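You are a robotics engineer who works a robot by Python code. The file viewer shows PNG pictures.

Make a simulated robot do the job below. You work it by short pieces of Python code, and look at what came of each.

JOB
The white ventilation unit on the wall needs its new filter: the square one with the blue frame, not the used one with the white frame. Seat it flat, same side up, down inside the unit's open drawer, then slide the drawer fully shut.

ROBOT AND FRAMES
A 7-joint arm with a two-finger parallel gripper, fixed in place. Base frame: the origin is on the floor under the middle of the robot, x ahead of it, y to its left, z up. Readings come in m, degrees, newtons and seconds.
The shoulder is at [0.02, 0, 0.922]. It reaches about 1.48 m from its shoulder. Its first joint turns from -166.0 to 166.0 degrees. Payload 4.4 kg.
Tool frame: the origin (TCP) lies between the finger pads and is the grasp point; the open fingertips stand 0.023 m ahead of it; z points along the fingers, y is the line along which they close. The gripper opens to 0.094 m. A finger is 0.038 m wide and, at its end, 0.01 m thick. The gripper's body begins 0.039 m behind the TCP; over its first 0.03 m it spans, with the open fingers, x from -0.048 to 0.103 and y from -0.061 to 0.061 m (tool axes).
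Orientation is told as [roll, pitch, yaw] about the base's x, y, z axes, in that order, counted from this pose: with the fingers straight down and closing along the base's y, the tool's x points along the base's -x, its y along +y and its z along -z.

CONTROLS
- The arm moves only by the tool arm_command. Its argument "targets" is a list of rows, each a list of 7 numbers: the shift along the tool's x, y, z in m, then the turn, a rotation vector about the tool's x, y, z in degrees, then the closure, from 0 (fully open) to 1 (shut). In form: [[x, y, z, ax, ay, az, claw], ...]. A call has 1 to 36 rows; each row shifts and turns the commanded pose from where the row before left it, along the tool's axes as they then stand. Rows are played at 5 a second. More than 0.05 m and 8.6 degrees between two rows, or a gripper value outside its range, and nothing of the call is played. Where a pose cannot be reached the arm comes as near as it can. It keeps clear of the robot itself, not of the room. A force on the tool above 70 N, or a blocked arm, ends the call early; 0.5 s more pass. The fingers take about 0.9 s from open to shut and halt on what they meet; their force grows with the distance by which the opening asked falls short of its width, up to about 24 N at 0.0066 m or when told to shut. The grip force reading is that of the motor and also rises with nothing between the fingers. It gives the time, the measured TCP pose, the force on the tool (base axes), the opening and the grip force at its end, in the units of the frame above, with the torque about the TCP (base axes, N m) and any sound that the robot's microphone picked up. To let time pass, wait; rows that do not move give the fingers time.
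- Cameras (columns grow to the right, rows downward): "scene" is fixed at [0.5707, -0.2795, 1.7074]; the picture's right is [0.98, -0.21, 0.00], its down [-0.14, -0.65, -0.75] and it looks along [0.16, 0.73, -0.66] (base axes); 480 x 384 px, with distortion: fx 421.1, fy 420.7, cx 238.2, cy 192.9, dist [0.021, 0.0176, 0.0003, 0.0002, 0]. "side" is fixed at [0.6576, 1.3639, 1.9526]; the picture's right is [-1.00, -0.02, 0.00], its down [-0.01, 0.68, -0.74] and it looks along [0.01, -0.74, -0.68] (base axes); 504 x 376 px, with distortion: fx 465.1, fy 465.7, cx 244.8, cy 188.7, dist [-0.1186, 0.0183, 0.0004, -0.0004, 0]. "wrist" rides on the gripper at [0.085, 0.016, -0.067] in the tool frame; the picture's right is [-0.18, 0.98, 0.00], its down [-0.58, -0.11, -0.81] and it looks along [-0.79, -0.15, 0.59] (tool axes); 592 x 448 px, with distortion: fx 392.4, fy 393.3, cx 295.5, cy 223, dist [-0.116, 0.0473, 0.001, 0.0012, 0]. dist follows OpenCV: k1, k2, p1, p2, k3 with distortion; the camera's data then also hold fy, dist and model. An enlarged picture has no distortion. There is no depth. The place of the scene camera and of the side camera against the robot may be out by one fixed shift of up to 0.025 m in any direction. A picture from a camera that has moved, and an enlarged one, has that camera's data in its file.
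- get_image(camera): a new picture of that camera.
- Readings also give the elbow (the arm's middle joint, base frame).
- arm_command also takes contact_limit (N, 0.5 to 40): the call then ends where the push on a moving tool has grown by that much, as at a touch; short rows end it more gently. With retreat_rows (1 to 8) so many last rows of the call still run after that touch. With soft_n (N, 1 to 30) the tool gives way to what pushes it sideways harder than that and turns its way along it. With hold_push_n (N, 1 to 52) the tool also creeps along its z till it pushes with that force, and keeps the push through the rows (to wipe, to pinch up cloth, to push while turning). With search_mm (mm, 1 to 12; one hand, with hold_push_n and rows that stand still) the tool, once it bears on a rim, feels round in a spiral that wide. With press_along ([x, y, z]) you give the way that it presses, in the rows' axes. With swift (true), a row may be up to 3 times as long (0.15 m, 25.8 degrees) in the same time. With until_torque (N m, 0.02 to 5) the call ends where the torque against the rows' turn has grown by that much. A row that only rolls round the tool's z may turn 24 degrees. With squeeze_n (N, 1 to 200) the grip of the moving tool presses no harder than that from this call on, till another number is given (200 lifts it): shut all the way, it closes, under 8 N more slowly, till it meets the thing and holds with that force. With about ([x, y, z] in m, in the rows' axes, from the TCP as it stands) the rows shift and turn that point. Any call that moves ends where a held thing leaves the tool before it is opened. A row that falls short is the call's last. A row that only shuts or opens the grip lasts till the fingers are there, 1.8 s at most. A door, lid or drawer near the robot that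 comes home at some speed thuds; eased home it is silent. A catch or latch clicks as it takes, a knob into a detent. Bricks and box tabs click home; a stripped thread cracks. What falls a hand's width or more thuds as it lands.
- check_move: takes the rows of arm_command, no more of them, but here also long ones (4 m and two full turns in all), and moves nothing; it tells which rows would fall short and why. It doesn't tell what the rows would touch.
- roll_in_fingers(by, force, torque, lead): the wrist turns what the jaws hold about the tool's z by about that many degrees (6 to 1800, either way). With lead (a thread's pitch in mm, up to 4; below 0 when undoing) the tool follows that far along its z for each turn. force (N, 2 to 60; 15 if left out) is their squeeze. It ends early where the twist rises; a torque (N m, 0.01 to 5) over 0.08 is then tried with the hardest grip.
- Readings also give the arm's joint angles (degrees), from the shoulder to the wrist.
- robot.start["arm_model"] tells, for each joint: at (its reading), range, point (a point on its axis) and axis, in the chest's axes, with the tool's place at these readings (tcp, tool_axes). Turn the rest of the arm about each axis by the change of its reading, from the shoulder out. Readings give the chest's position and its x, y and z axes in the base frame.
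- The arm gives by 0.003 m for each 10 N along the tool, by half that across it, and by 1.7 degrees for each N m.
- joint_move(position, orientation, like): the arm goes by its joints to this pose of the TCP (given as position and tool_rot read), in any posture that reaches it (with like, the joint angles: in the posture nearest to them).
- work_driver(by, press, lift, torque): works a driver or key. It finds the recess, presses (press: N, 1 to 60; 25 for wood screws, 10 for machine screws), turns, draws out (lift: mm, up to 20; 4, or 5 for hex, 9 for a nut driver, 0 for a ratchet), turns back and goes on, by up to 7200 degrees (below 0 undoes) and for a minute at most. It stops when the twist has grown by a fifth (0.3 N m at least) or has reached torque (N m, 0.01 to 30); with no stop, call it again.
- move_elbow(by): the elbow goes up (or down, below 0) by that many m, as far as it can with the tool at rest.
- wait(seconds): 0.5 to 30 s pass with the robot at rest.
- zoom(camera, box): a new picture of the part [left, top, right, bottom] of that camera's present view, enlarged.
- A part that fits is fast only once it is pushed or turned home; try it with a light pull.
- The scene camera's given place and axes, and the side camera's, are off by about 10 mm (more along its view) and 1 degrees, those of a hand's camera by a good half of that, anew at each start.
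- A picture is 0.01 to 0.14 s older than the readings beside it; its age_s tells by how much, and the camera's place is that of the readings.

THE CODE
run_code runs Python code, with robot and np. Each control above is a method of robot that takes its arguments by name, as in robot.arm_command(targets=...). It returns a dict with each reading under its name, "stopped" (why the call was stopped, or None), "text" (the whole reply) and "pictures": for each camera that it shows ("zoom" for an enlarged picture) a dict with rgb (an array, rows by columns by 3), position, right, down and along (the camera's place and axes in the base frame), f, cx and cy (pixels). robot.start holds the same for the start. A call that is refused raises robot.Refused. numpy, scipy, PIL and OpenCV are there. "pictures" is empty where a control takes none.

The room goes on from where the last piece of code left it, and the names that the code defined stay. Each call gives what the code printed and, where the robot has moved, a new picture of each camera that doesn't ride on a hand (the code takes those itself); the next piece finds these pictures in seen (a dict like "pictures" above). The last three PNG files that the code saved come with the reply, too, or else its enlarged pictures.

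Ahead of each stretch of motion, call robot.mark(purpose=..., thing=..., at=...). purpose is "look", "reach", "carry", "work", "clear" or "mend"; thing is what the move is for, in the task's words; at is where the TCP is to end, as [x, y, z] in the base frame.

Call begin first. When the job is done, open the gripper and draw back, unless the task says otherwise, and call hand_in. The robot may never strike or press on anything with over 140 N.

Request:
begin()

```text
The code runs in /workdir/runs/start0.
time_s: 0.0
position: [0.3294, 0.5609, 1.3256]
tool_rot: [0.0, 0.0, 0.0]
force: [0.6, 0.1, 0.2]
torque: [0.02, 0.04, -0.01]
grip_width: 0.0941
gripper_force: 0.2
joint angles: [-61.2, -22.6, 39.7, 81.2, 0.0, 81.7, 61.2]
elbow: [0.0283, 0.0148, 1.5394]
chest position: [0.0009, 0.0003, 0.9229]
chest axes: [[1.0, 0.0, 0.0], [0.0, 1.0, 0.0], [0.0, 0.0, 1.0]]
at 0 s; pictures: scene, side
```

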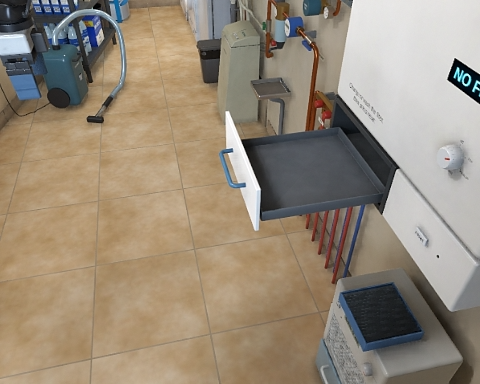

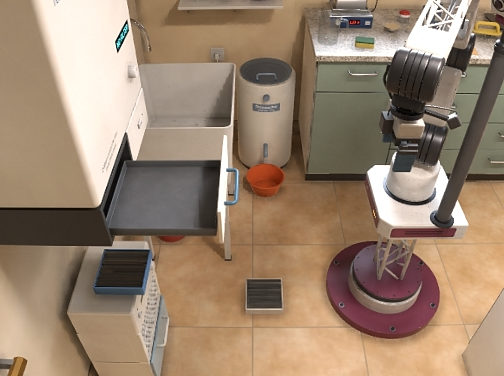

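```python
import pprint
s=robot.start
pprint.pprint({k:v for k,v in s.items() if k!='pictures'})
for k,p in s['pictures'].items():
    print(k,{a:b for a,b in p.items() if a!='rgb'})
from PIL import Image
z1=robot.zoom(camera='scene',box=[320,260,450,364])
z2=robot.zoom(camera='side',box=[70,225,190,315])
z3=robot.get_image(camera='wrist')
Image.fromarray(z1['pictures']['zoom']['rgb']).save('a.png')
Image.fromarray(z2['pictures']['zoom']['rgb']).save('b.png')
Image.fromarray(z3['pictures']['wrist']['rgb']).save('c.png')
for p in [z1['pictures']['zoom'],z2['pictures']['zoom'],z3['pictures']['wrist']]:
    print(p['rgb'].shape,{a:b for a,b in p.items() if a!='rgb'})
```

```text
{'arm_model': {'at': [-61.19, -22.58, 39.66, 81.17, 0.0, 81.75, 61.19],
               'axis': [[0.0, 0.0, -1.0],
                        [-0.8762, 0.4819, 0.0],
                        [-0.8762, 0.4819, 0.0],
                        [-0.8762, 0.4819, 0.0],
                        [0.477, 0.8671, -0.1435],
                        [-0.8762, 0.4819, 0.0],
                        [0.0, 0.0, -1.0]],
               'point': [[0.02, 0.0, -0.2219],
                         [0.02, 0.0, 0.0],
                         [-0.0425, -0.1137, 0.3121],
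                         [0.0278, 0.0143, 0.6208],
                         [0.1265, 0.1936, 0.6406],
                         [0.3288, 0.5615, 0.5797],
                         [0.3288, 0.5615, 0.5097]],
               'range': [[-164.0, 164.0],
                         [-84.0, 118.0],
                         [-26.0, 95.0],
                         [2.0, 147.0],
                         [-164.0, 164.0],
                         [-115.0, 115.0],
                         [-172.0, 172.0]],
               'slides': [False, False, False, False, False, False, False],
               'tcp': [0.3289, 0.5615, 0.4027],
               'tool_axes': [[-1.0, 0.0, 0.0],
                             [0.0, 1.0, 0.0],
                             [0.0, 0.0, -1.0]]},
 'chest axes': [[1.0, 0.0, 0.0], [0.0, 1.0, 0.0], [0.0, 0.0, 1.0]],
 'chest position': [0.0009, 0.0003, 0.9229],
 'elbow': [0.0283, 0.0148, 1.5394],
 'force': [0.6, 0.1, 0.2],
 'grip_width': 0.0941,
 'gripper_force': 0.2,
 'joint angles': [-61.2, -22.6, 39.7, 81.2, 0.0, 81.7, 61.2],
 'position': [0.3294, 0.5609, 1.3256],
 'stopped': None,
 'text': 'time_s: 0.0\n'
         'position: [0.3294, 0.5609, 1.3256]\n'
         'tool_rot: [0.0, 0.0, 0.0]\n'
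         'force: [0.6, 0.1, 0.2]\n'
         'torque: [0.02, 0.04, -0.01]\n'
         'grip_width: 0.0941\n'
         'gripper_force: 0.2\n'
         'joint angles: [-61.2, -22.6, 39.7, 81.2, 0.0, 81.7, 61.2]\n'
         'elbow: [0.0283, 0.0148, 1.5394]\n'
         'chest position: [0.0009, 0.0003, 0.9229]\n'
         'chest axes: [[1.0, 0.0, 0.0], [0.0, 1.0, 0.0], [0.0, 0.0, 1.0]]',
 'time_s': 0.0,
 'tool_rot': [0.0, 0.0, 0.0],
 'torque': [0.02, 0.04, -0.01]}
scene {'position': array([ 0.5707, -0.2795,  1.7074]), 'right': array([ 0.9771, -0.2129,  0.    ]), 'down': array([-0.1407, -0.6459, -0.7503]), 'along': array([ 0.1597,  0.7331, -0.6611]), 'f': 421.1, 'cx': 238.2, 'cy': 192.9, 'fy': 420.7, 'dist': array([0.021 , 0.0176, 0.0003, 0.0002, 0.    ]), 'model': 'radial', 'age_s': 0.087}
wrist {'position': array([0.2434, 0.577 , 1.3908]), 'right': array([ 0.1836,  0.983 , -0.0021]), 'down': array([ 0.581 , -0.1068,  0.8069]), 'along': array([ 0.7929, -0.1493, -0.5907]), 'f': 392.4, 'cx': 295.5, 'cy': 223.0, 'fy': 393.3, 'dist': array([-0.116 ,  0.0473,  0.001 ,  0.0012,  0.    ]), 'model': 'radial', 'age_s': 0.065}
side {'position': array([0.6576, 1.3639, 1.9526]), 'right': array([-0.9999, -0.0157,  0.    ]), 'down': array([-0.0106,  0.6753, -0.7375]), 'along': array([ 0.0115, -0.7374, -0.6754]), 'f': 465.1, 'cx': 244.8, 'cy': 188.7, 'fy': 465.7, 'dist': array([-0.1186,  0.0183,  0.0004, -0.0004,  0.    ]), 'model': 'radial', 'age_s': 0.079}
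(384, 480, 3) {'position': array([ 0.5707, -0.2795,  1.7074]), 'right': array([ 0.9771, -0.2129,  0.    ]), 'down': array([-0.1407, -0.6459, -0.7503]), 'along': array([ 0.1597,  0.7331, -0.6611]), 'f': 1559.8, 'cx': -300.0, 'cy': -247.0, 'age_s': 0.087}
(376, 504, 3) {'position': array([0.6576, 1.3639, 1.9526]), 'right': array([-0.9999, -0.0157,  0.    ]), 'down': array([-0.0106,  0.6753, -0.7375]), 'along': array([ 0.0115, -0.7374, -0.6754]), 'f': 1882.6, 'cx': 726.0, 'cy': -147.2, 'age_s': 0.079}
(448, 592, 3) {'position': array([0.2434, 0.577 , 1.3908]), 'right': array([ 0.1836,  0.983 , -0.0021]), 'down': array([ 0.581 , -0.1068,  0.8069]), 'along': array([ 0.7929, -0.1493, -0.5907]), 'f': 392.4, 'cx': 295.5, 'cy': 223.0, 'fy': 393.3, 'dist': array([-0.116 ,  0.0473,  0.001 ,  0.0012,  0.    ]), 'model': 'radial', 'age_s': 0.065}
at 0 s; pictures: a.png, b.png, c.png
```

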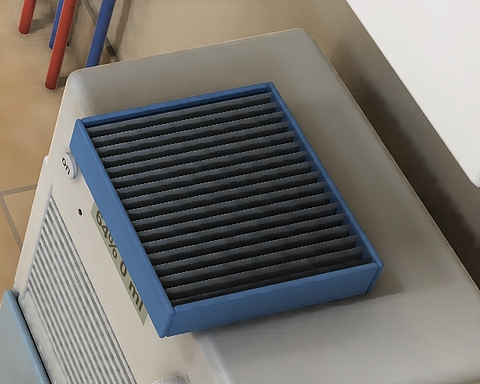

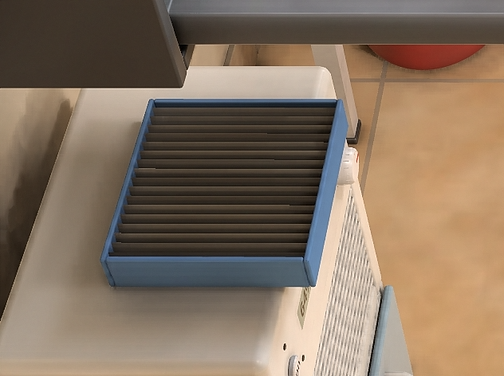

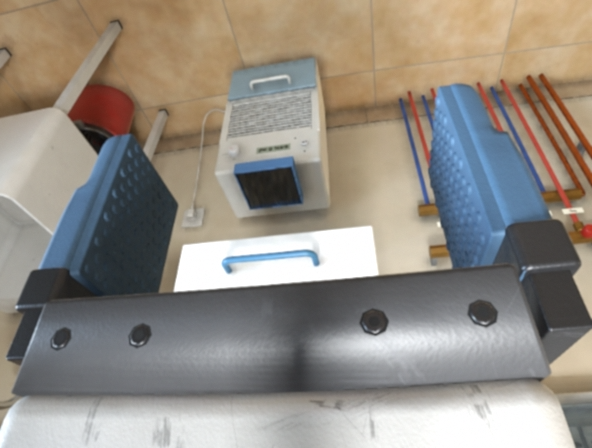

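```python
import cv2
def Z(cam,box,name=None,scale=2):
    r=robot.zoom(camera=cam,box=box)
    p=r['pictures']['zoom']
    if name:
        im=Image.fromarray(p['rgb']); im=im.resize((im.width*scale,im.height*scale),Image.BICUBIC); im.save(name)
    return p
def ray(p,uv):
    u,v=uv
    fy=p.get('fy',p['f'])
    if 'dist' in p and p['dist'] is not None:
        K=np.array([[p['f'],0,p['cx']],[0,fy,p['cy']],[0,0,1]])
        x,y=cv2.undistortPoints(np.array([[[u,v]]],float),K,np.array(p['dist'],float)).ravel()
    else:
        x=(u-p['cx'])/p['f']; y=(v-p['cy'])/fy
    d=np.array(p['along'])+x*np.array(p['right'])+y*np.array(p['down'])
    return np.array(p['position'],float),d/np.linalg.norm(d)
def tri(*obs):
    A=np.zeros((3,3));b=np.zeros(3);rs=[]
    for p,uv in obs:
        o,d=ray(p,uv);M=np.eye(3)-np.outer(d,d);A+=M;b+=M@o;rs.append((o,d,M))
    X=np.linalg.solve(A,b)
    return X,[round(float(np.linalg.norm(M@(X-o))),4) for o,d,M in rs]
def proj(p,X):
    X=np.atleast_2d(np.array(X,float))-p['position']
    c=np.stack([X@p['right'],X@p['down'],X@p['along']],1)
    fy=p.get('fy',p['f'])
    K=np.array([[p['f'],0,p['cx']],[0,fy,p['cy']],[0,0,1]])
    d=np.array(p['dist'],float) if 'dist' in p else np.zeros(5)
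    return cv2.projectPoints(c,np.zeros(3),np.zeros(3),K,d)[0].reshape(-1,2)
def onz(p,uv,z):
    o,d=ray(p,uv);return o+d*(z-o[2])/d[2]
np.set_printoptions(precision=4,suppress=True)
fa=z1['pictures']['zoom'];fb=z2['pictures']['zoom']
for n,a,b in [('near -y',(171,306),(341,101)),('far -y',(381,263),(151,100)),('far +y',(271,84),(104,259)),('near +y',(79,120),(309,260))]:
    print(n,tri((fa,a),(fb,b)))
da=Z('scene',[205,95,405,255],'a.png')
db=Z('side',[90,120,255,255],'b.png')
dw=Z('wrist',[200,120,340,225],'c.png')
```

```text
near -y (array([1.0395, 0.2401, 0.6112]), [0.0091, 0.0091])
far -y (array([1.2155, 0.2394, 0.6093]), [0.0085, 0.0085])
far +y (array([1.2146, 0.4142, 0.6068]), [0.0088, 0.0088])
near +y (array([1.0384, 0.4142, 0.6083]), [0.0092, 0.0092])
at 0 s; pictures: a.png, b.png, c.png
```

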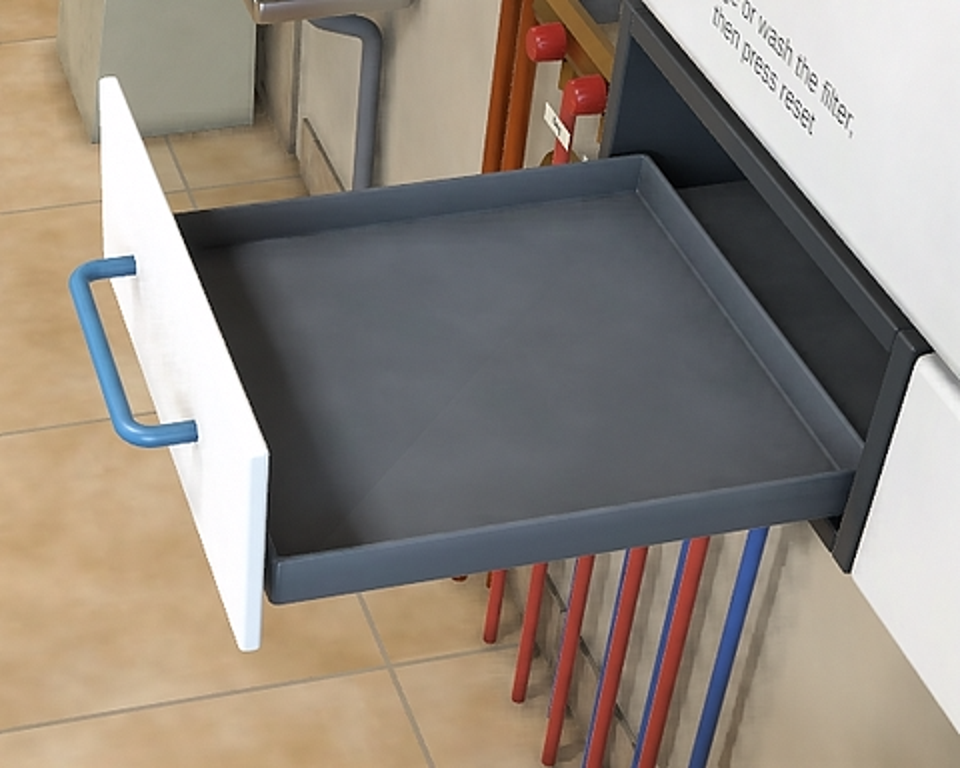

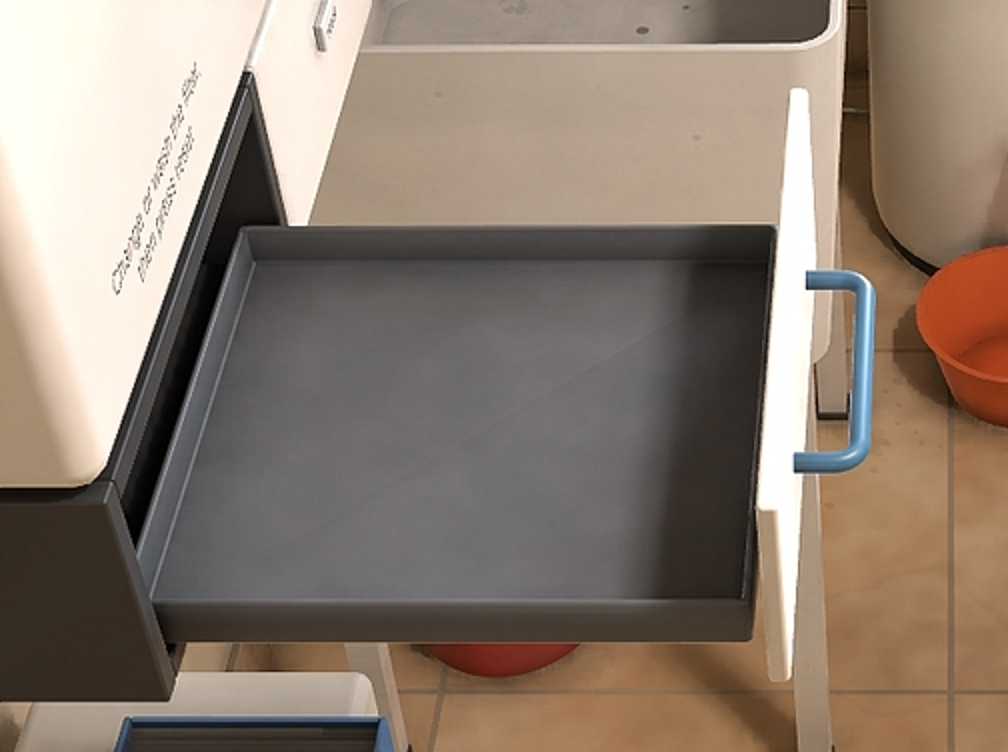

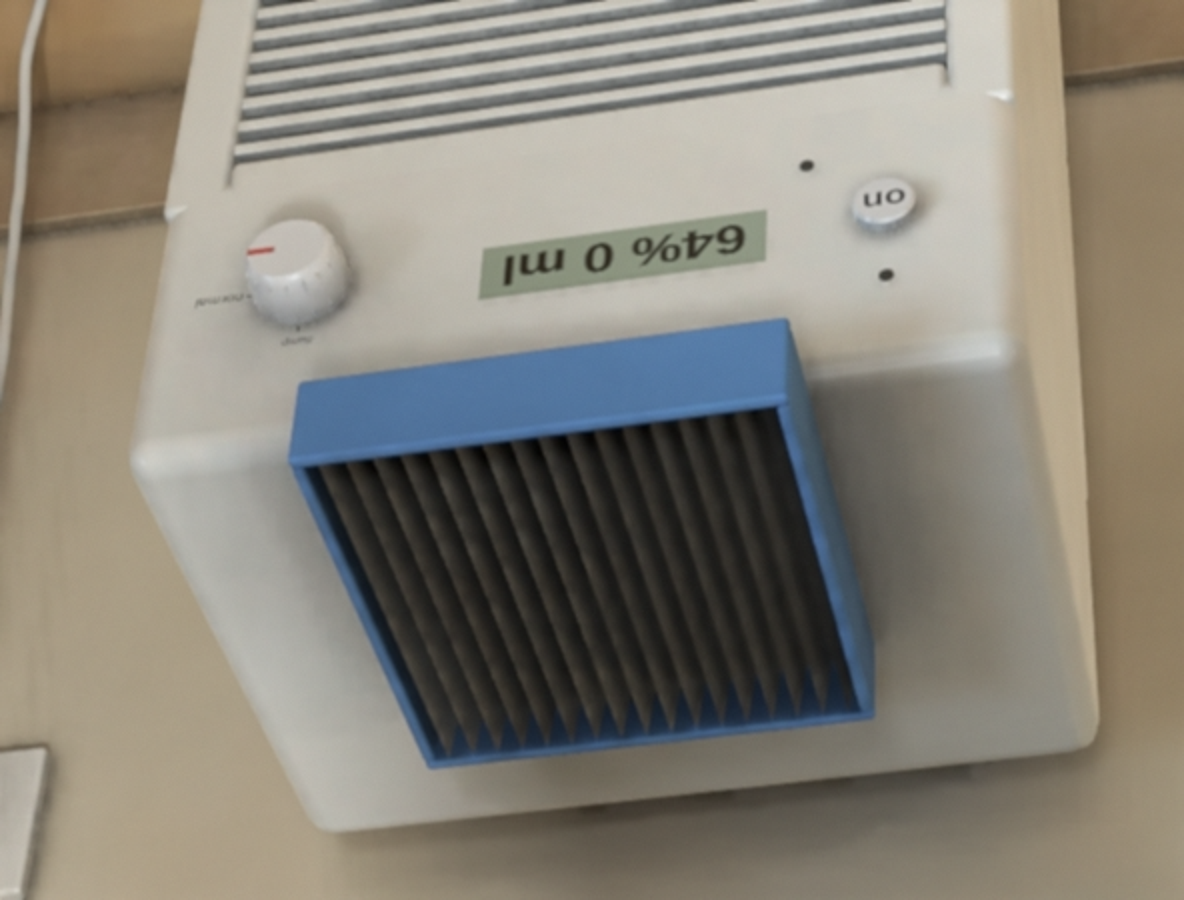

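```python
h=lambda u,v:((u+0.5)/2-0.5,(v+0.5)/2-0.5)
for n,a,b,c in [('near -y',(171,306),(341,101),h(291,463)),('far -y',(381,263),(151,100),h(430,767)),('far +y',(271,84),(104,259),h(873,716)),('near +y',(79,120),(309,260),h(785,400))]:
    print(n,tri((fa,a),(fb,b),(dw,c)),tri((fa,a),(dw,c)),tri((fb,b),(dw,c)))
for n,a,b in [('front top -y',h(259,456),h(799,90)),('front top +y',h(108,78),h(768,506)),('handle -y root',h(195,431),h(808,280)),('handle +y root',h(134,265),h(796,462)),('tray rear +y top',h(645,156),h(140,601)),('tray front -y top',h(274,562),h(775,227)),('rear -y floor',h(843,476),h(254,262))]:
    print(n,tri((da,a),(db,b)))
dw2=Z('wrist',[165,190,395,310],'a.png')
u=Z('side',[230,265,300,325],'b.png')
w=Z('side',[340,0,504,200],'c.png')
```

```text
near -y (array([1.0387, 0.2409, 0.6037]), [0.0129, 0.0072, 0.0081]) (array([1.0491, 0.2431, 0.593 ]), [0.0087, 0.0087]) (array([1.0299, 0.2429, 0.6051]), [0.0035, 0.0035])
far -y (array([1.2156, 0.2403, 0.6019]), [0.0121, 0.0067, 0.0079]) (array([1.2275, 0.2425, 0.5916]), [0.0082, 0.0082]) (array([1.2072, 0.2422, 0.6023]), [0.0035, 0.0035])
far +y (array([1.2146, 0.4162, 0.601 ]), [0.0118, 0.0073, 0.007]) (array([1.2281, 0.4205, 0.5898]), [0.0068, 0.0068]) (array([1.2047, 0.4189, 0.6038]), [0.0027, 0.0027])
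near +y (array([1.0377, 0.4161, 0.6028]), [0.0119, 0.0076, 0.0067]) (array([1.0493, 0.4201, 0.5915]), [0.0069, 0.0069]) (array([1.0279, 0.4189, 0.6068]), [0.0024, 0.0024])
front top -y (array([0.7334, 0.3017, 1.1829]), [0.0035, 0.0035])
front top +y (array([0.7319, 0.6   , 1.1823]), [0.003, 0.003])
handle -y root (array([0.727 , 0.3859, 1.1273]), [0.004, 0.004])
handle +y root (array([0.7266, 0.5158, 1.1267]), [0.0038, 0.0038])
tray rear +y top (array([1.0226, 0.5838, 1.1041]), [0.0069, 0.0069])
tray front -y top (array([0.7471, 0.3183, 1.1064]), [0.0032, 0.0032])
rear -y floor (array([1.0212, 0.332 , 1.0912]), [0.0031, 0.0031])
at 0 s; pictures: a.png, b.png, c.png
```

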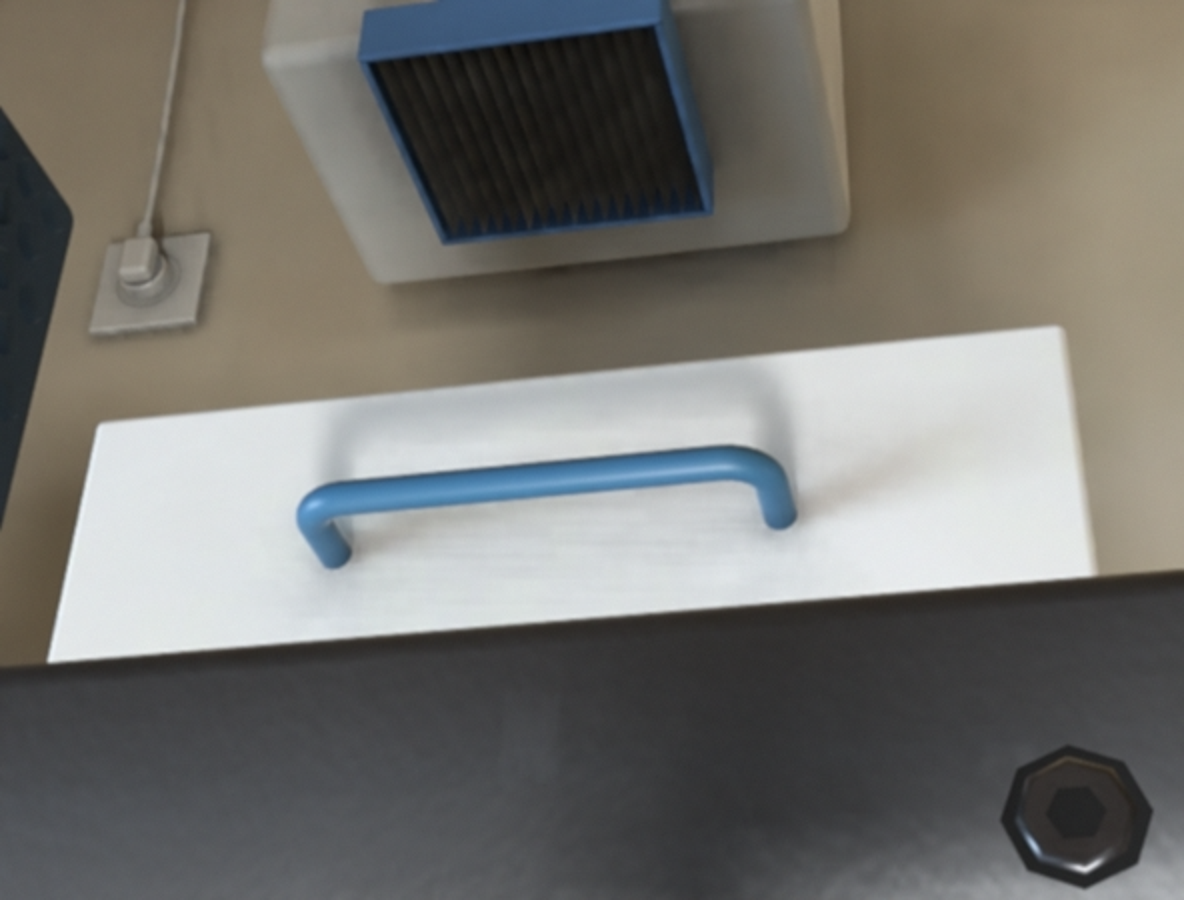

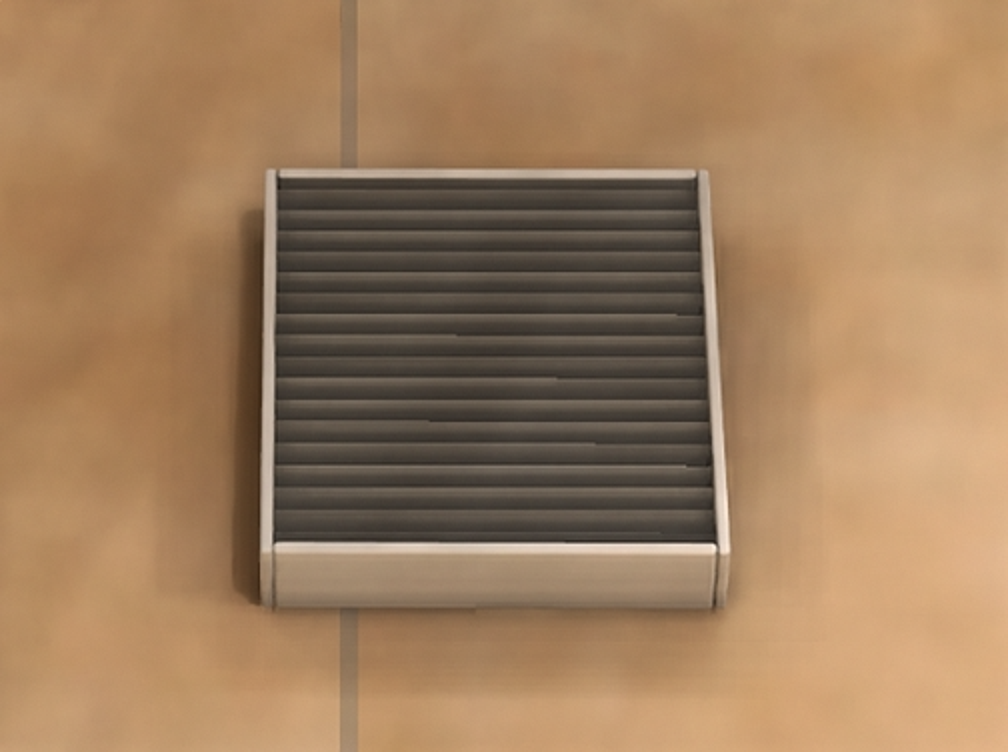

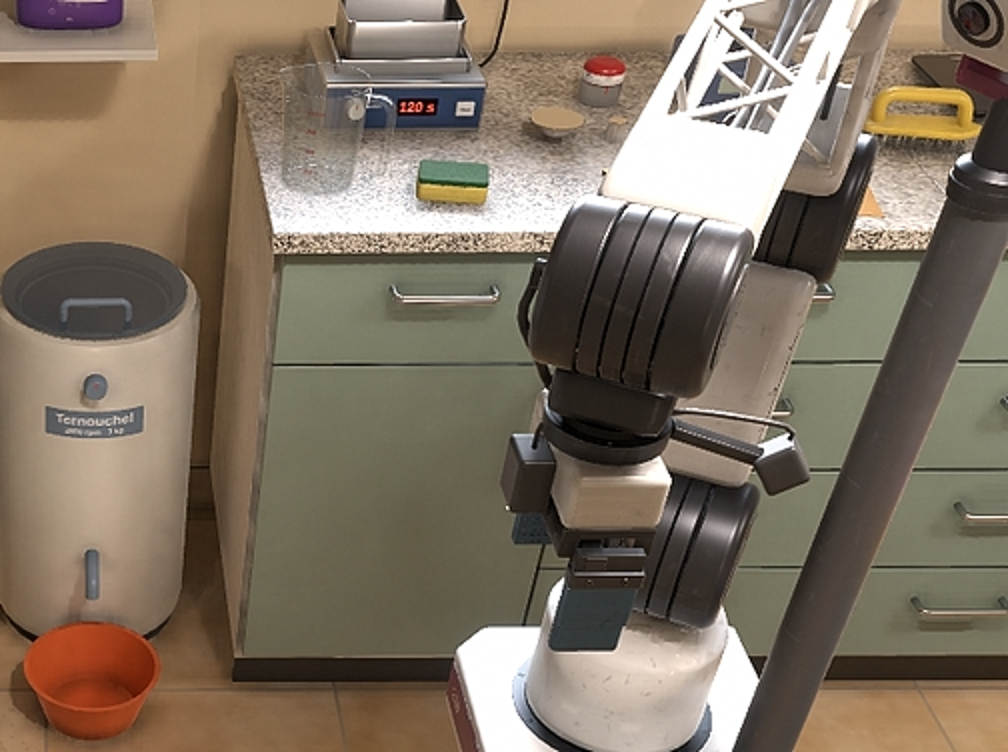

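```python
g1=Z('scene',[0,0,130,104],'a.png')
g2=Z('side',[365,95,480,180],'b.png')
g3=Z('scene',[300,110,480,320],'c.png')
for p in (g1,g2,g3): print({a:b for a,b in p.items() if a in('f','cx','cy')},p['rgb'].shape)
```

```text
{'f': 1561.0, 'cx': 876.6, 'cy': 710.9} (384, 480, 3)
{'f': 1905.9, 'cx': -496.8, 'cy': 405.2} (376, 504, 3)
{'f': 771.3, 'cx': 39.7, 'cy': 151.7} (384, 480, 3)
at 0 s; pictures: a.png, b.png, c.png
```

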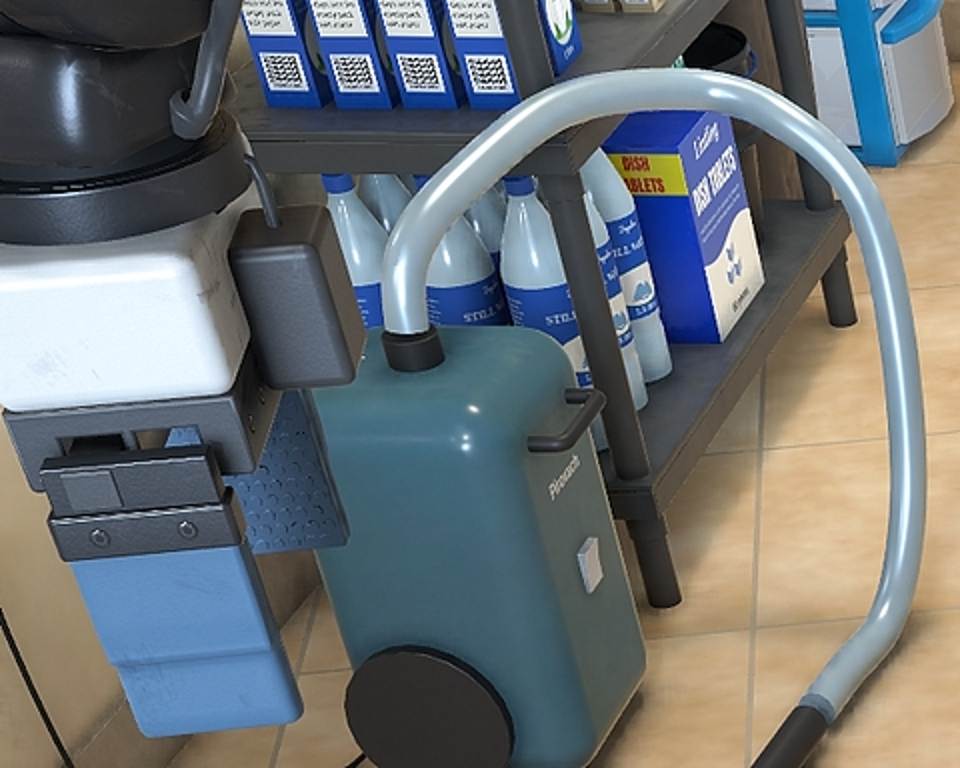

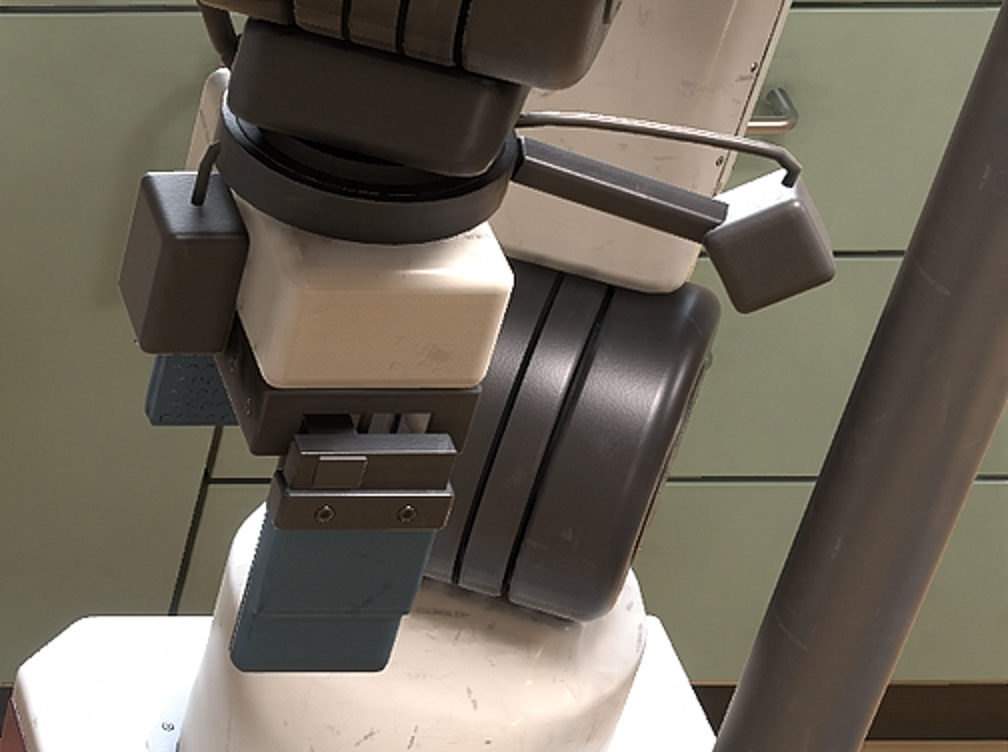

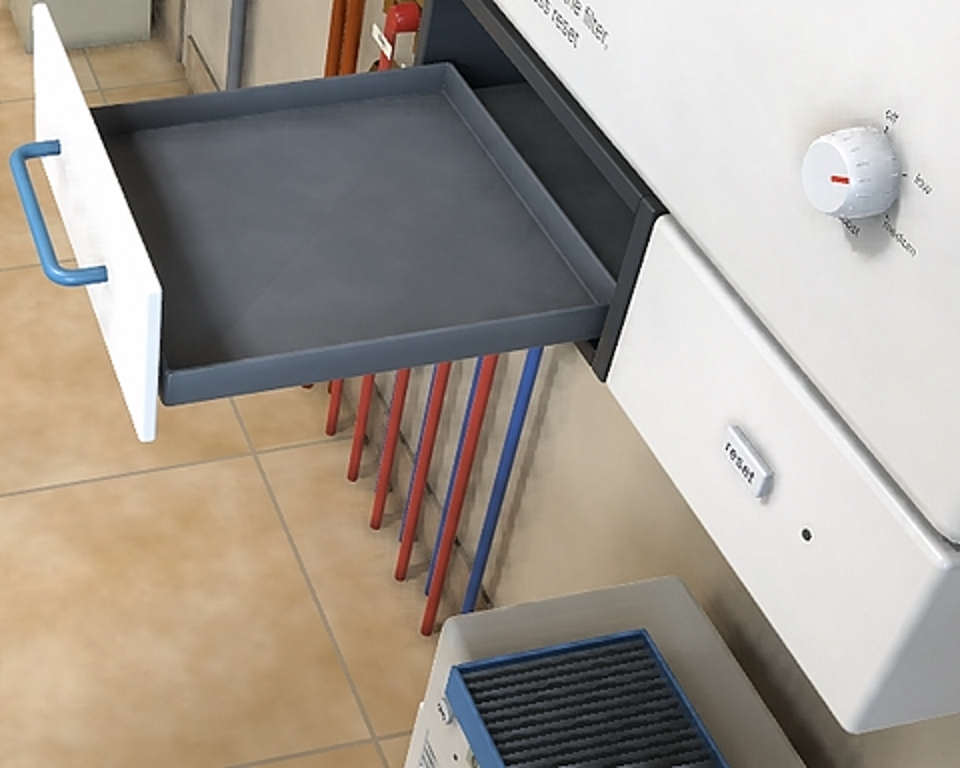

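```python
from scipy.spatial.transform import Rotation as Rot, Slerp
from scipy.optimize import least_squares
R0=np.diag([-1.,1,-1])
def Rof(rpy): return Rot.from_euler('xyz',rpy,degrees=True).as_matrix()@R0
def rpyof(R): return Rot.from_matrix(R@R0).as_euler('xyz',degrees=True)
P0=np.array(s['position'])
for p in (dw,dw2): p['R']=Rof(s['tool_rot'])
def corr(p,cam,c):
    q=dict(p)
    if cam=='wrist':
        R=p['R'];dt=R@c[12:15];dR=Rot.from_rotvec(R@c[15:18]).as_matrix()
    else:
        i=0 if cam=='scene' else 6
        dt=c[i:i+3]+c[18:21];dR=Rot.from_rotvec(c[i+3:i+6]).as_matrix()
    q['position']=p['position']+dt
    for k in('right','down','along'): q[k]=dR@p[k]
    return q
OBS={
 'f_n-':[('scene',fa,(171,306)),('side',fb,(341,101)),('wrist',dw,h(291,463))],
 'f_f-':[('scene',fa,(381,263)),('side',fb,(151,100)),('wrist',dw,h(430,767))],
 'f_f+':[('scene',fa,(271,84)),('side',fb,(104,259)),('wrist',dw,h(873,716))],
 'f_n+':[('scene',fa,(79,120)),('side',fb,(309,260)),('wrist',dw,h(785,400))],
 'fb_n-':[('scene',fa,(161,337)),('side',fb,(347,128)),('wrist',dw,h(300,383))],
 'fb_n+':[('scene',fa,(71,152)),('side',fb,(315,286)),('wrist',dw,h(788,319))],
 'h-':[('scene',da,h(195,431)),('side',db,h(808,280)),('wrist',dw2,h(336,555))],
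 'h+':[('scene',da,h(134,265)),('side',db,h(796,462)),('wrist',dw2,h(781,515))],
 'pb-':[('scene',da,h(242,650)),('wrist',dw2,h(98,424))],
 'pb+':[('side',db,h(790,681)),('wrist',dw2,h(1060,327))],
 'pt-':[('scene',da,h(259,456)),('side',db,h(799,90))],
 'pt+':[('scene',da,h(108,78)),('side',db,h(768,506))],
 'tf-':[('scene',da,h(274,562)),('side',db,h(775,227))],
}
KN=[('scene',g1,h(220,730),P0+[0,-0.056,-0.023]),('side',g2,h(312,670),P0+[0,0.056,-0.023]),
    ('scene',g1,h(347,545),P0+[0.019,0.047,-0.023]),('side',g2,h(149,424),P0+[0.019,-0.047,-0.023])]
def BA(verbose=True):
    names=list(OBS)
    X0=np.array([tri(*[(p,uv) for c,p,uv in OBS[n]])[0] for n in names])
    sig=np.array([.01]*3+[np.radians(.7)]*3+[.01]*3+[np.radians(.7)]*3+[.004]*3+[np.radians(.4)]*3+[.012]*3)
    def res(v):
        c=v[:21];X=dict(zip(names,v[21:].reshape(-1,3)));r=[c/sig]
        for n in names:
            for cam,p,uv in OBS[n]:
                r.append((proj(corr(p,cam,c),X[n])[0]-uv)/p['f']/0.001)
        for cam,p,uv,Xk in KN:
            r.append((proj(corr(p,cam,c),Xk)[0]-uv)/p['f']/(0.0015/np.linalg.norm(Xk-p['position'])))
        e=[X['f_n-'][2]-X['f_f-'][2],X['f_n+'][2]-X['f_f+'][2],X['f_n-'][2]-X['f_n+'][2],X['pt-'][2]-X['pt+'][2],X['pb-'][2]-X['pb+'][2],X['pb-'][1]-X['pt-'][1],X['pb+'][1]-X['pt+'][1]]
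        r.append(np.array(e)/0.001)
        return np.concatenate(r)
    o=least_squares(res,np.concatenate([np.zeros(21),X0.ravel()]),x_scale=0.01)
    c=o.x[:21];X=dict(zip(names,o.x[21:].reshape(-1,3)))
    cov=np.linalg.inv(o.jac.T@o.jac);sd=np.sqrt(np.diag(cov))[21:].reshape(-1,3)
    if verbose:
        print('cost',o.cost,'n',len(o.fun)-len(o.x));print((c/sig).round(1))
        for n,d in zip(names,sd): print(n,X[n],d)
    return c,X
C,X=BA()
am=s['arm_model'];CH=np.array(s['chest position'])
def fk(q):
    T=np.eye(4);pts=[]
    for i in range(7):
        a=np.array(am['axis'][i]);a/=np.linalg.norm(a);p=np.array(am['point'][i])
        pts.append(T[:3,:3]@p+T[:3,3]+CH)
        R=Rot.from_rotvec(a*np.radians(q[i]-am['at'][i])).as_matrix()
        M=np.eye(4);M[:3,:3]=R;M[:3,3]=p-R@p;T=T@M
    return T[:3,:3]@np.array(am['tcp'])+T[:3,3]+CH,T[:3,:3]@np.array(am['tool_axes']).T,np.array(pts)
print(fk(am['at']));print(fk(np.zeros(7)))
```

```text
cost 12.691719903497297 n 44
[-0.3  0.2 -0.6  0.5  0.  -0.2 -0.4 -0.2 -0.1  0.2 -1.3 -0.3  0.2  0.6
 -1.4  0.7  0.2 -0.2 -0.9 -0.  -0.9]
f_n- [1.0338 0.2438 0.6023] [0.0078 0.0049 0.0083]
f_f- [1.2091 0.2435 0.6023] [0.0096 0.0054 0.0084]
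f_f+ [1.2088 0.4188 0.6014] [0.0094 0.0048 0.0083]
f_n+ [1.0334 0.4187 0.6018] [0.0077 0.0042 0.0083]
fb_n- [1.034  0.2421 0.5621] [0.0081 0.005  0.0088]
fb_n+ [1.0344 0.4178 0.5599] [0.008  0.0042 0.0086]
h- [0.7188 0.3903 1.1154] [0.0034 0.0026 0.0027]
h+ [0.7183 0.5195 1.1154] [0.0033 0.0023 0.0026]
pb- [0.7208 0.3061 1.0599] [0.0037 0.003  0.003 ]
pb+ [0.7203 0.6022 1.0596] [0.0036 0.0024 0.0029]
pt- [0.7245 0.3056 1.171 ] [0.0035 0.003  0.0024]
pt+ [0.7236 0.6026 1.1716] [0.0033 0.0024 0.0023]
tf- [0.7384 0.322  1.0946] [0.0037 0.0031 0.003 ]
(array([0.3298, 0.5618, 1.3256]), array([[-1.,  0.,  0.],
       [ 0.,  1.,  0.],
       [ 0.,  0., -1.]]), array([[ 0.0209,  0.0003,  0.701 ],
       [ 0.0209,  0.0003,  0.9229],
       [-0.0416, -0.1134,  1.235 ],
       [ 0.0287,  0.0146,  1.5437],
       [ 0.1274,  0.1939,  1.5635],
       [ 0.3297,  0.5618,  1.5026],
       [ 0.3297,  0.5618,  1.4326]]))
(array([0.0208, 0.0003, 2.3998]), array([[ 1.,  0.,  0.],
       [-0.,  1.,  0.],
       [-0.,  0.,  1.]]), array([[0.0209, 0.0003, 0.701 ],
       [0.0209, 0.0003, 0.9229],
       [0.0209, 0.0003, 1.2609],
       [0.0699, 0.0004, 1.5989],
       [0.0209, 0.0003, 1.7986],
       [0.0209, 0.0003, 2.2228],
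       [0.0209, 0.0003, 2.2928]]))
at 0 s; pictures: none, as the robot has not moved
```

```python
S=lambda p:corr(p,'scene',C); D=lambda p:corr(p,'side',C); W=lambda p:corr(p,'wrist',C)
def onp(p,uv,ax,val):
    o,d=ray(p,uv);return o+d*(val-o[ax])/d[ax]
print('dehum front top', onz(W(dw),h(135,462),0.561),onz(W(dw),h(1015,348),0.561),onz(D(fb),(330,72),0.561),onz(S(fa),(72,75),0.561))
print('tray -y wall top',onz(S(da),h(280,560),1.0946),onz(S(da),h(853,473),1.0946),onz(D(db),h(243,227),1.0946),onz(D(db),h(775,226),1.0946))
print('tray +y wall top',onz(S(da),h(178,214),1.0946),onz(S(da),h(645,154),1.0946),onz(D(db),h(160,601),1.0946),onz(D(db),h(745,601),1.0946))
print('bay top -y',tri((S(g3),h(665,213)),(D(db),h(247,72))),'reset',tri((S(g3),h(745,462)),(D(db),h(328,22))))
print('unit -y corners',onp(S(g3),h(950,565),0,1.0),onp(S(g3),h(850,732),0,1.0),onp(S(g3),h(606,382),0,1.0))
ss=s['pictures']
print('knob',tri((S(ss['scene']),(444,158)),(D(ss['side']),(135,71))))
ww=dict(ss['wrist']);ww['R']=R0
print('sink corner',tri((D(ss['side']),(231,127)),(W(ww),(60,113))))
t1=Z('scene',[325,115,365,147],'a.png')
t2=Z('side',[110,150,160,187],'b.png')
t3=Z('scene',[245,185,305,233],'c.png')
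```

```text
dehum front top [1.0638 0.1686 0.561 ] [1.0629 0.4956 0.561 ] [1.0618 0.1738 0.561 ] [1.0645 0.4908 0.561 ]
tray -y wall top [0.7408 0.3226 1.0946] [1.006  0.3217 1.0946] [1.0198 0.3196 1.0946] [0.7392 0.3209 1.0946]
tray +y wall top [0.7565 0.5892 1.0946] [1.0189 0.5908 1.0946] [1.0029 0.5859 1.0946] [0.7392 0.5865 1.0946]
bay top -y (array([1.0063, 0.2989, 1.18  ]), [0.0009, 0.0009]) reset (array([0.9973, 0.1701, 1.1212]), [0.0001, 0.0001])
unit -y corners [1.     0.0479 1.1856] [1.     0.0497 1.0611] [1.     0.2951 1.0589]
knob (array([0.9819, 0.17  , 1.3021]), [0.0013, 0.0013])
sink corner (array([ 0.6784, -0.0348,  0.8471]), [0.1057, 0.1057])
at 0 s; pictures: a.png, b.png, c.png
```

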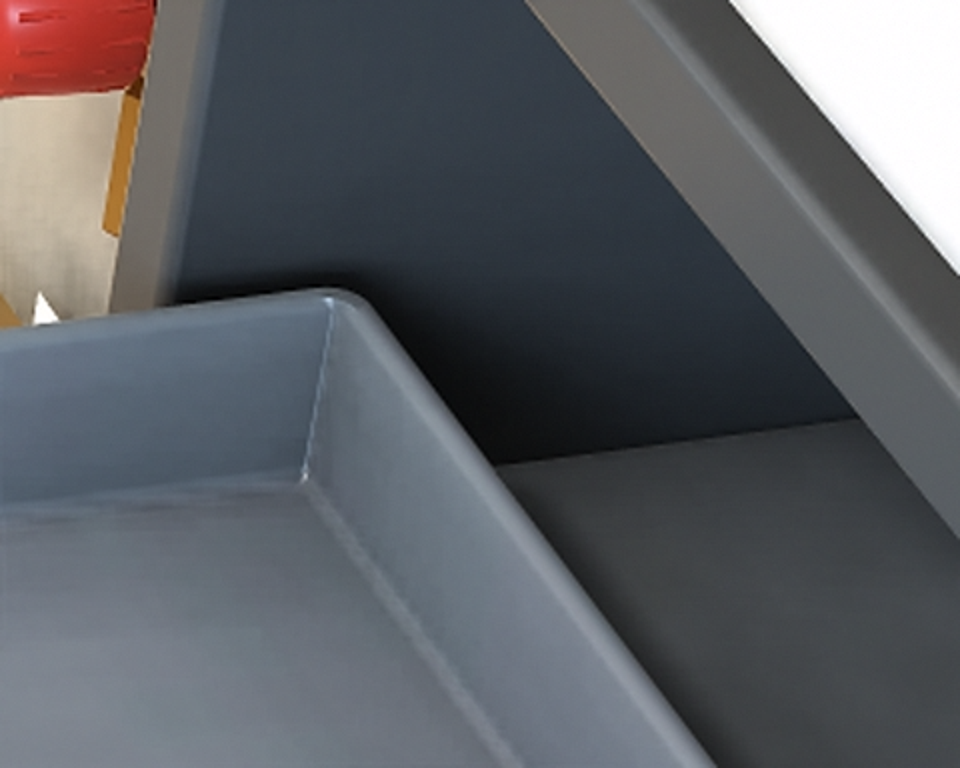

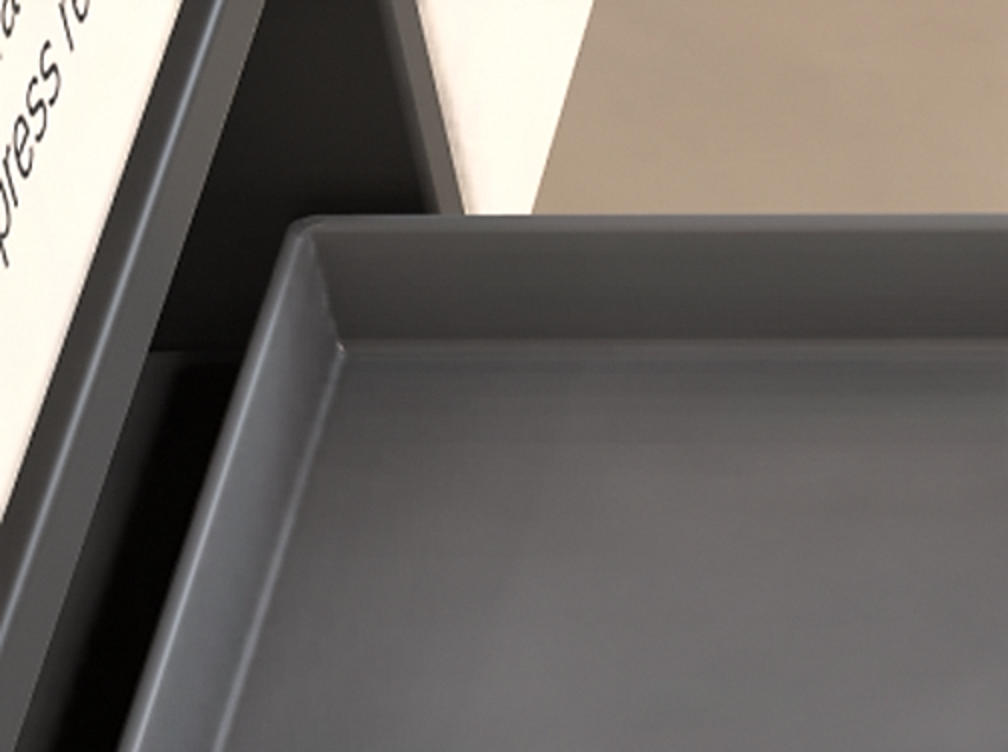

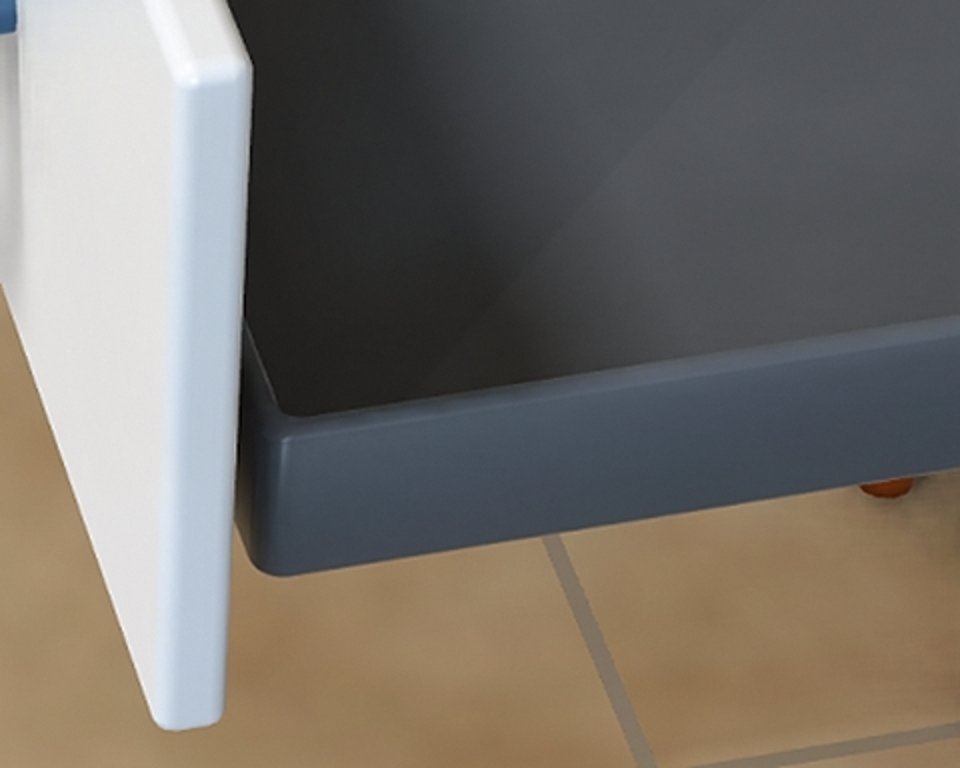

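```python
a=onz(S(t1),h(334,298),1.096);print(a,onp(S(t1),h(303,480),1,a[1]))
a=onz(D(t2),h(308,230),1.096);print(a,onp(D(t2),h(342,352),1,a[1]),onz(D(t2),h(500,215),1.096))
a=onz(S(t3),h(284,436),1.096);print(a,onp(S(t3),h(277,577),1,a[1]))
T=lambda X_:R0.T@(X_-P0)
print('hand, side cam')
for n,uv,yy in [('tip',(312,670),.056),('tipL',(232,660),.056),('tipR',(390,660),.056),('step',(330,616),.059),('blue top',(355,530),.060),('clamp L',(277,528),.061),('clamp R',(447,528),.061),('clamp top',(365,490),.061),('carr top',(375,452),.061),('rail botL',(254,454),.05),('rail topL',(268,390),.05),('rail topR',(480,390),.05),('white botL',(275,386),.045),('white top',(400,278),.045)]:
    print(n,T(onp(D(g2),h(*uv),1,P0[1]+yy)))
print('cam',[T(onp(D(g2),h(*uv),1,P0[1]+yy)) for uv,yy in [((835,272),.035),((745,313),.035),((790,170),.01)]])
print('box',T(tri((S(g1),h(272,224)),(D(g2),h(200,200)))[0]),[T(onp(D(g2),h(*uv),1,P0[1]+yy)) for uv,yy in [((142,350),.02),((166,236),.02)]])
print('flange',[T(onp(D(g2),h(*uv),1,P0[1])) for uv in [(220,120),(522,140)]])
print('J6',[T(onp(D(w),h(*uv),1,P0[1]+yy)) for uv,yy in [((540,270),-.025),((745,300),.025)]])
print('hand, scene cam')
for n,uv,yy in [('tip',(220,730),.056),('step',(195,652),.059),('blue top',(160,552),.060),('rail botR',(254,472),.05),('rail topR',(232,397),.05),('rail topL',(6,413),.05)]:
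    print(n,T(onp(S(g1),h(*uv),1,P0[1]-yy)))
k1=Z('wrist',[0,0,260,330],'a.png')
k2=Z('side',[110,40,310,280],'b.png')
```

```text
[1.0162 0.5869 1.096 ] [1.0164 0.5869 1.0724]
[1.0175 0.3244 1.096 ] [1.0169 0.3244 1.0727] [0.9899 0.3211 1.096 ]
[0.7393 0.3195 1.096 ] [0.7393 0.3195 1.0706]
hand, side cam
tip [0.0005 0.056  0.0236]
tipL [-0.0205  0.056   0.0201]
tipR [0.0196 0.056  0.0204]
step [-0.0001  0.059   0.0032]
blue top [-0.0003  0.06   -0.0251]
clamp L [-0.02    0.061  -0.0267]
clamp R [ 0.0216  0.061  -0.0264]
clamp top [-0.0011  0.061  -0.0383]
carr top [-0.0013  0.061  -0.0499]
rail botL [-0.026   0.05   -0.0411]
rail topL [-0.0266  0.05   -0.0604]
rail topR [ 0.0244  0.05   -0.0601]
white botL [-0.0233  0.045  -0.0579]
white top [-0.0003  0.045  -0.0894]
cam [array([ 0.1073,  0.035 , -0.0834]), array([ 0.0893,  0.035 , -0.0716]), array([ 0.101,  0.01 , -0.096])]
box [-0.0363 -0.0001 -0.0817] [array([-0.049 ,  0.02  , -0.0508]), array([-0.0494,  0.02  , -0.0848])]
flange [array([-0.036 ,  0.    , -0.1049]), array([ 0.0386,  0.    , -0.0986])]
J6 [array([-0.0474, -0.025 , -0.1794]), array([ 0.0453,  0.025 , -0.1878])]
hand, scene cam
tip [ 0.0004 -0.056   0.0236]
step [-0.0011 -0.059   0.0006]
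blue top [-0.0016 -0.06   -0.0265]
rail botR [-0.0261 -0.05   -0.0401]
rail topR [-0.0268 -0.05   -0.0589]
rail topL [ 0.0239 -0.05   -0.0597]
at 0 s; pictures: a.png, b.png
```

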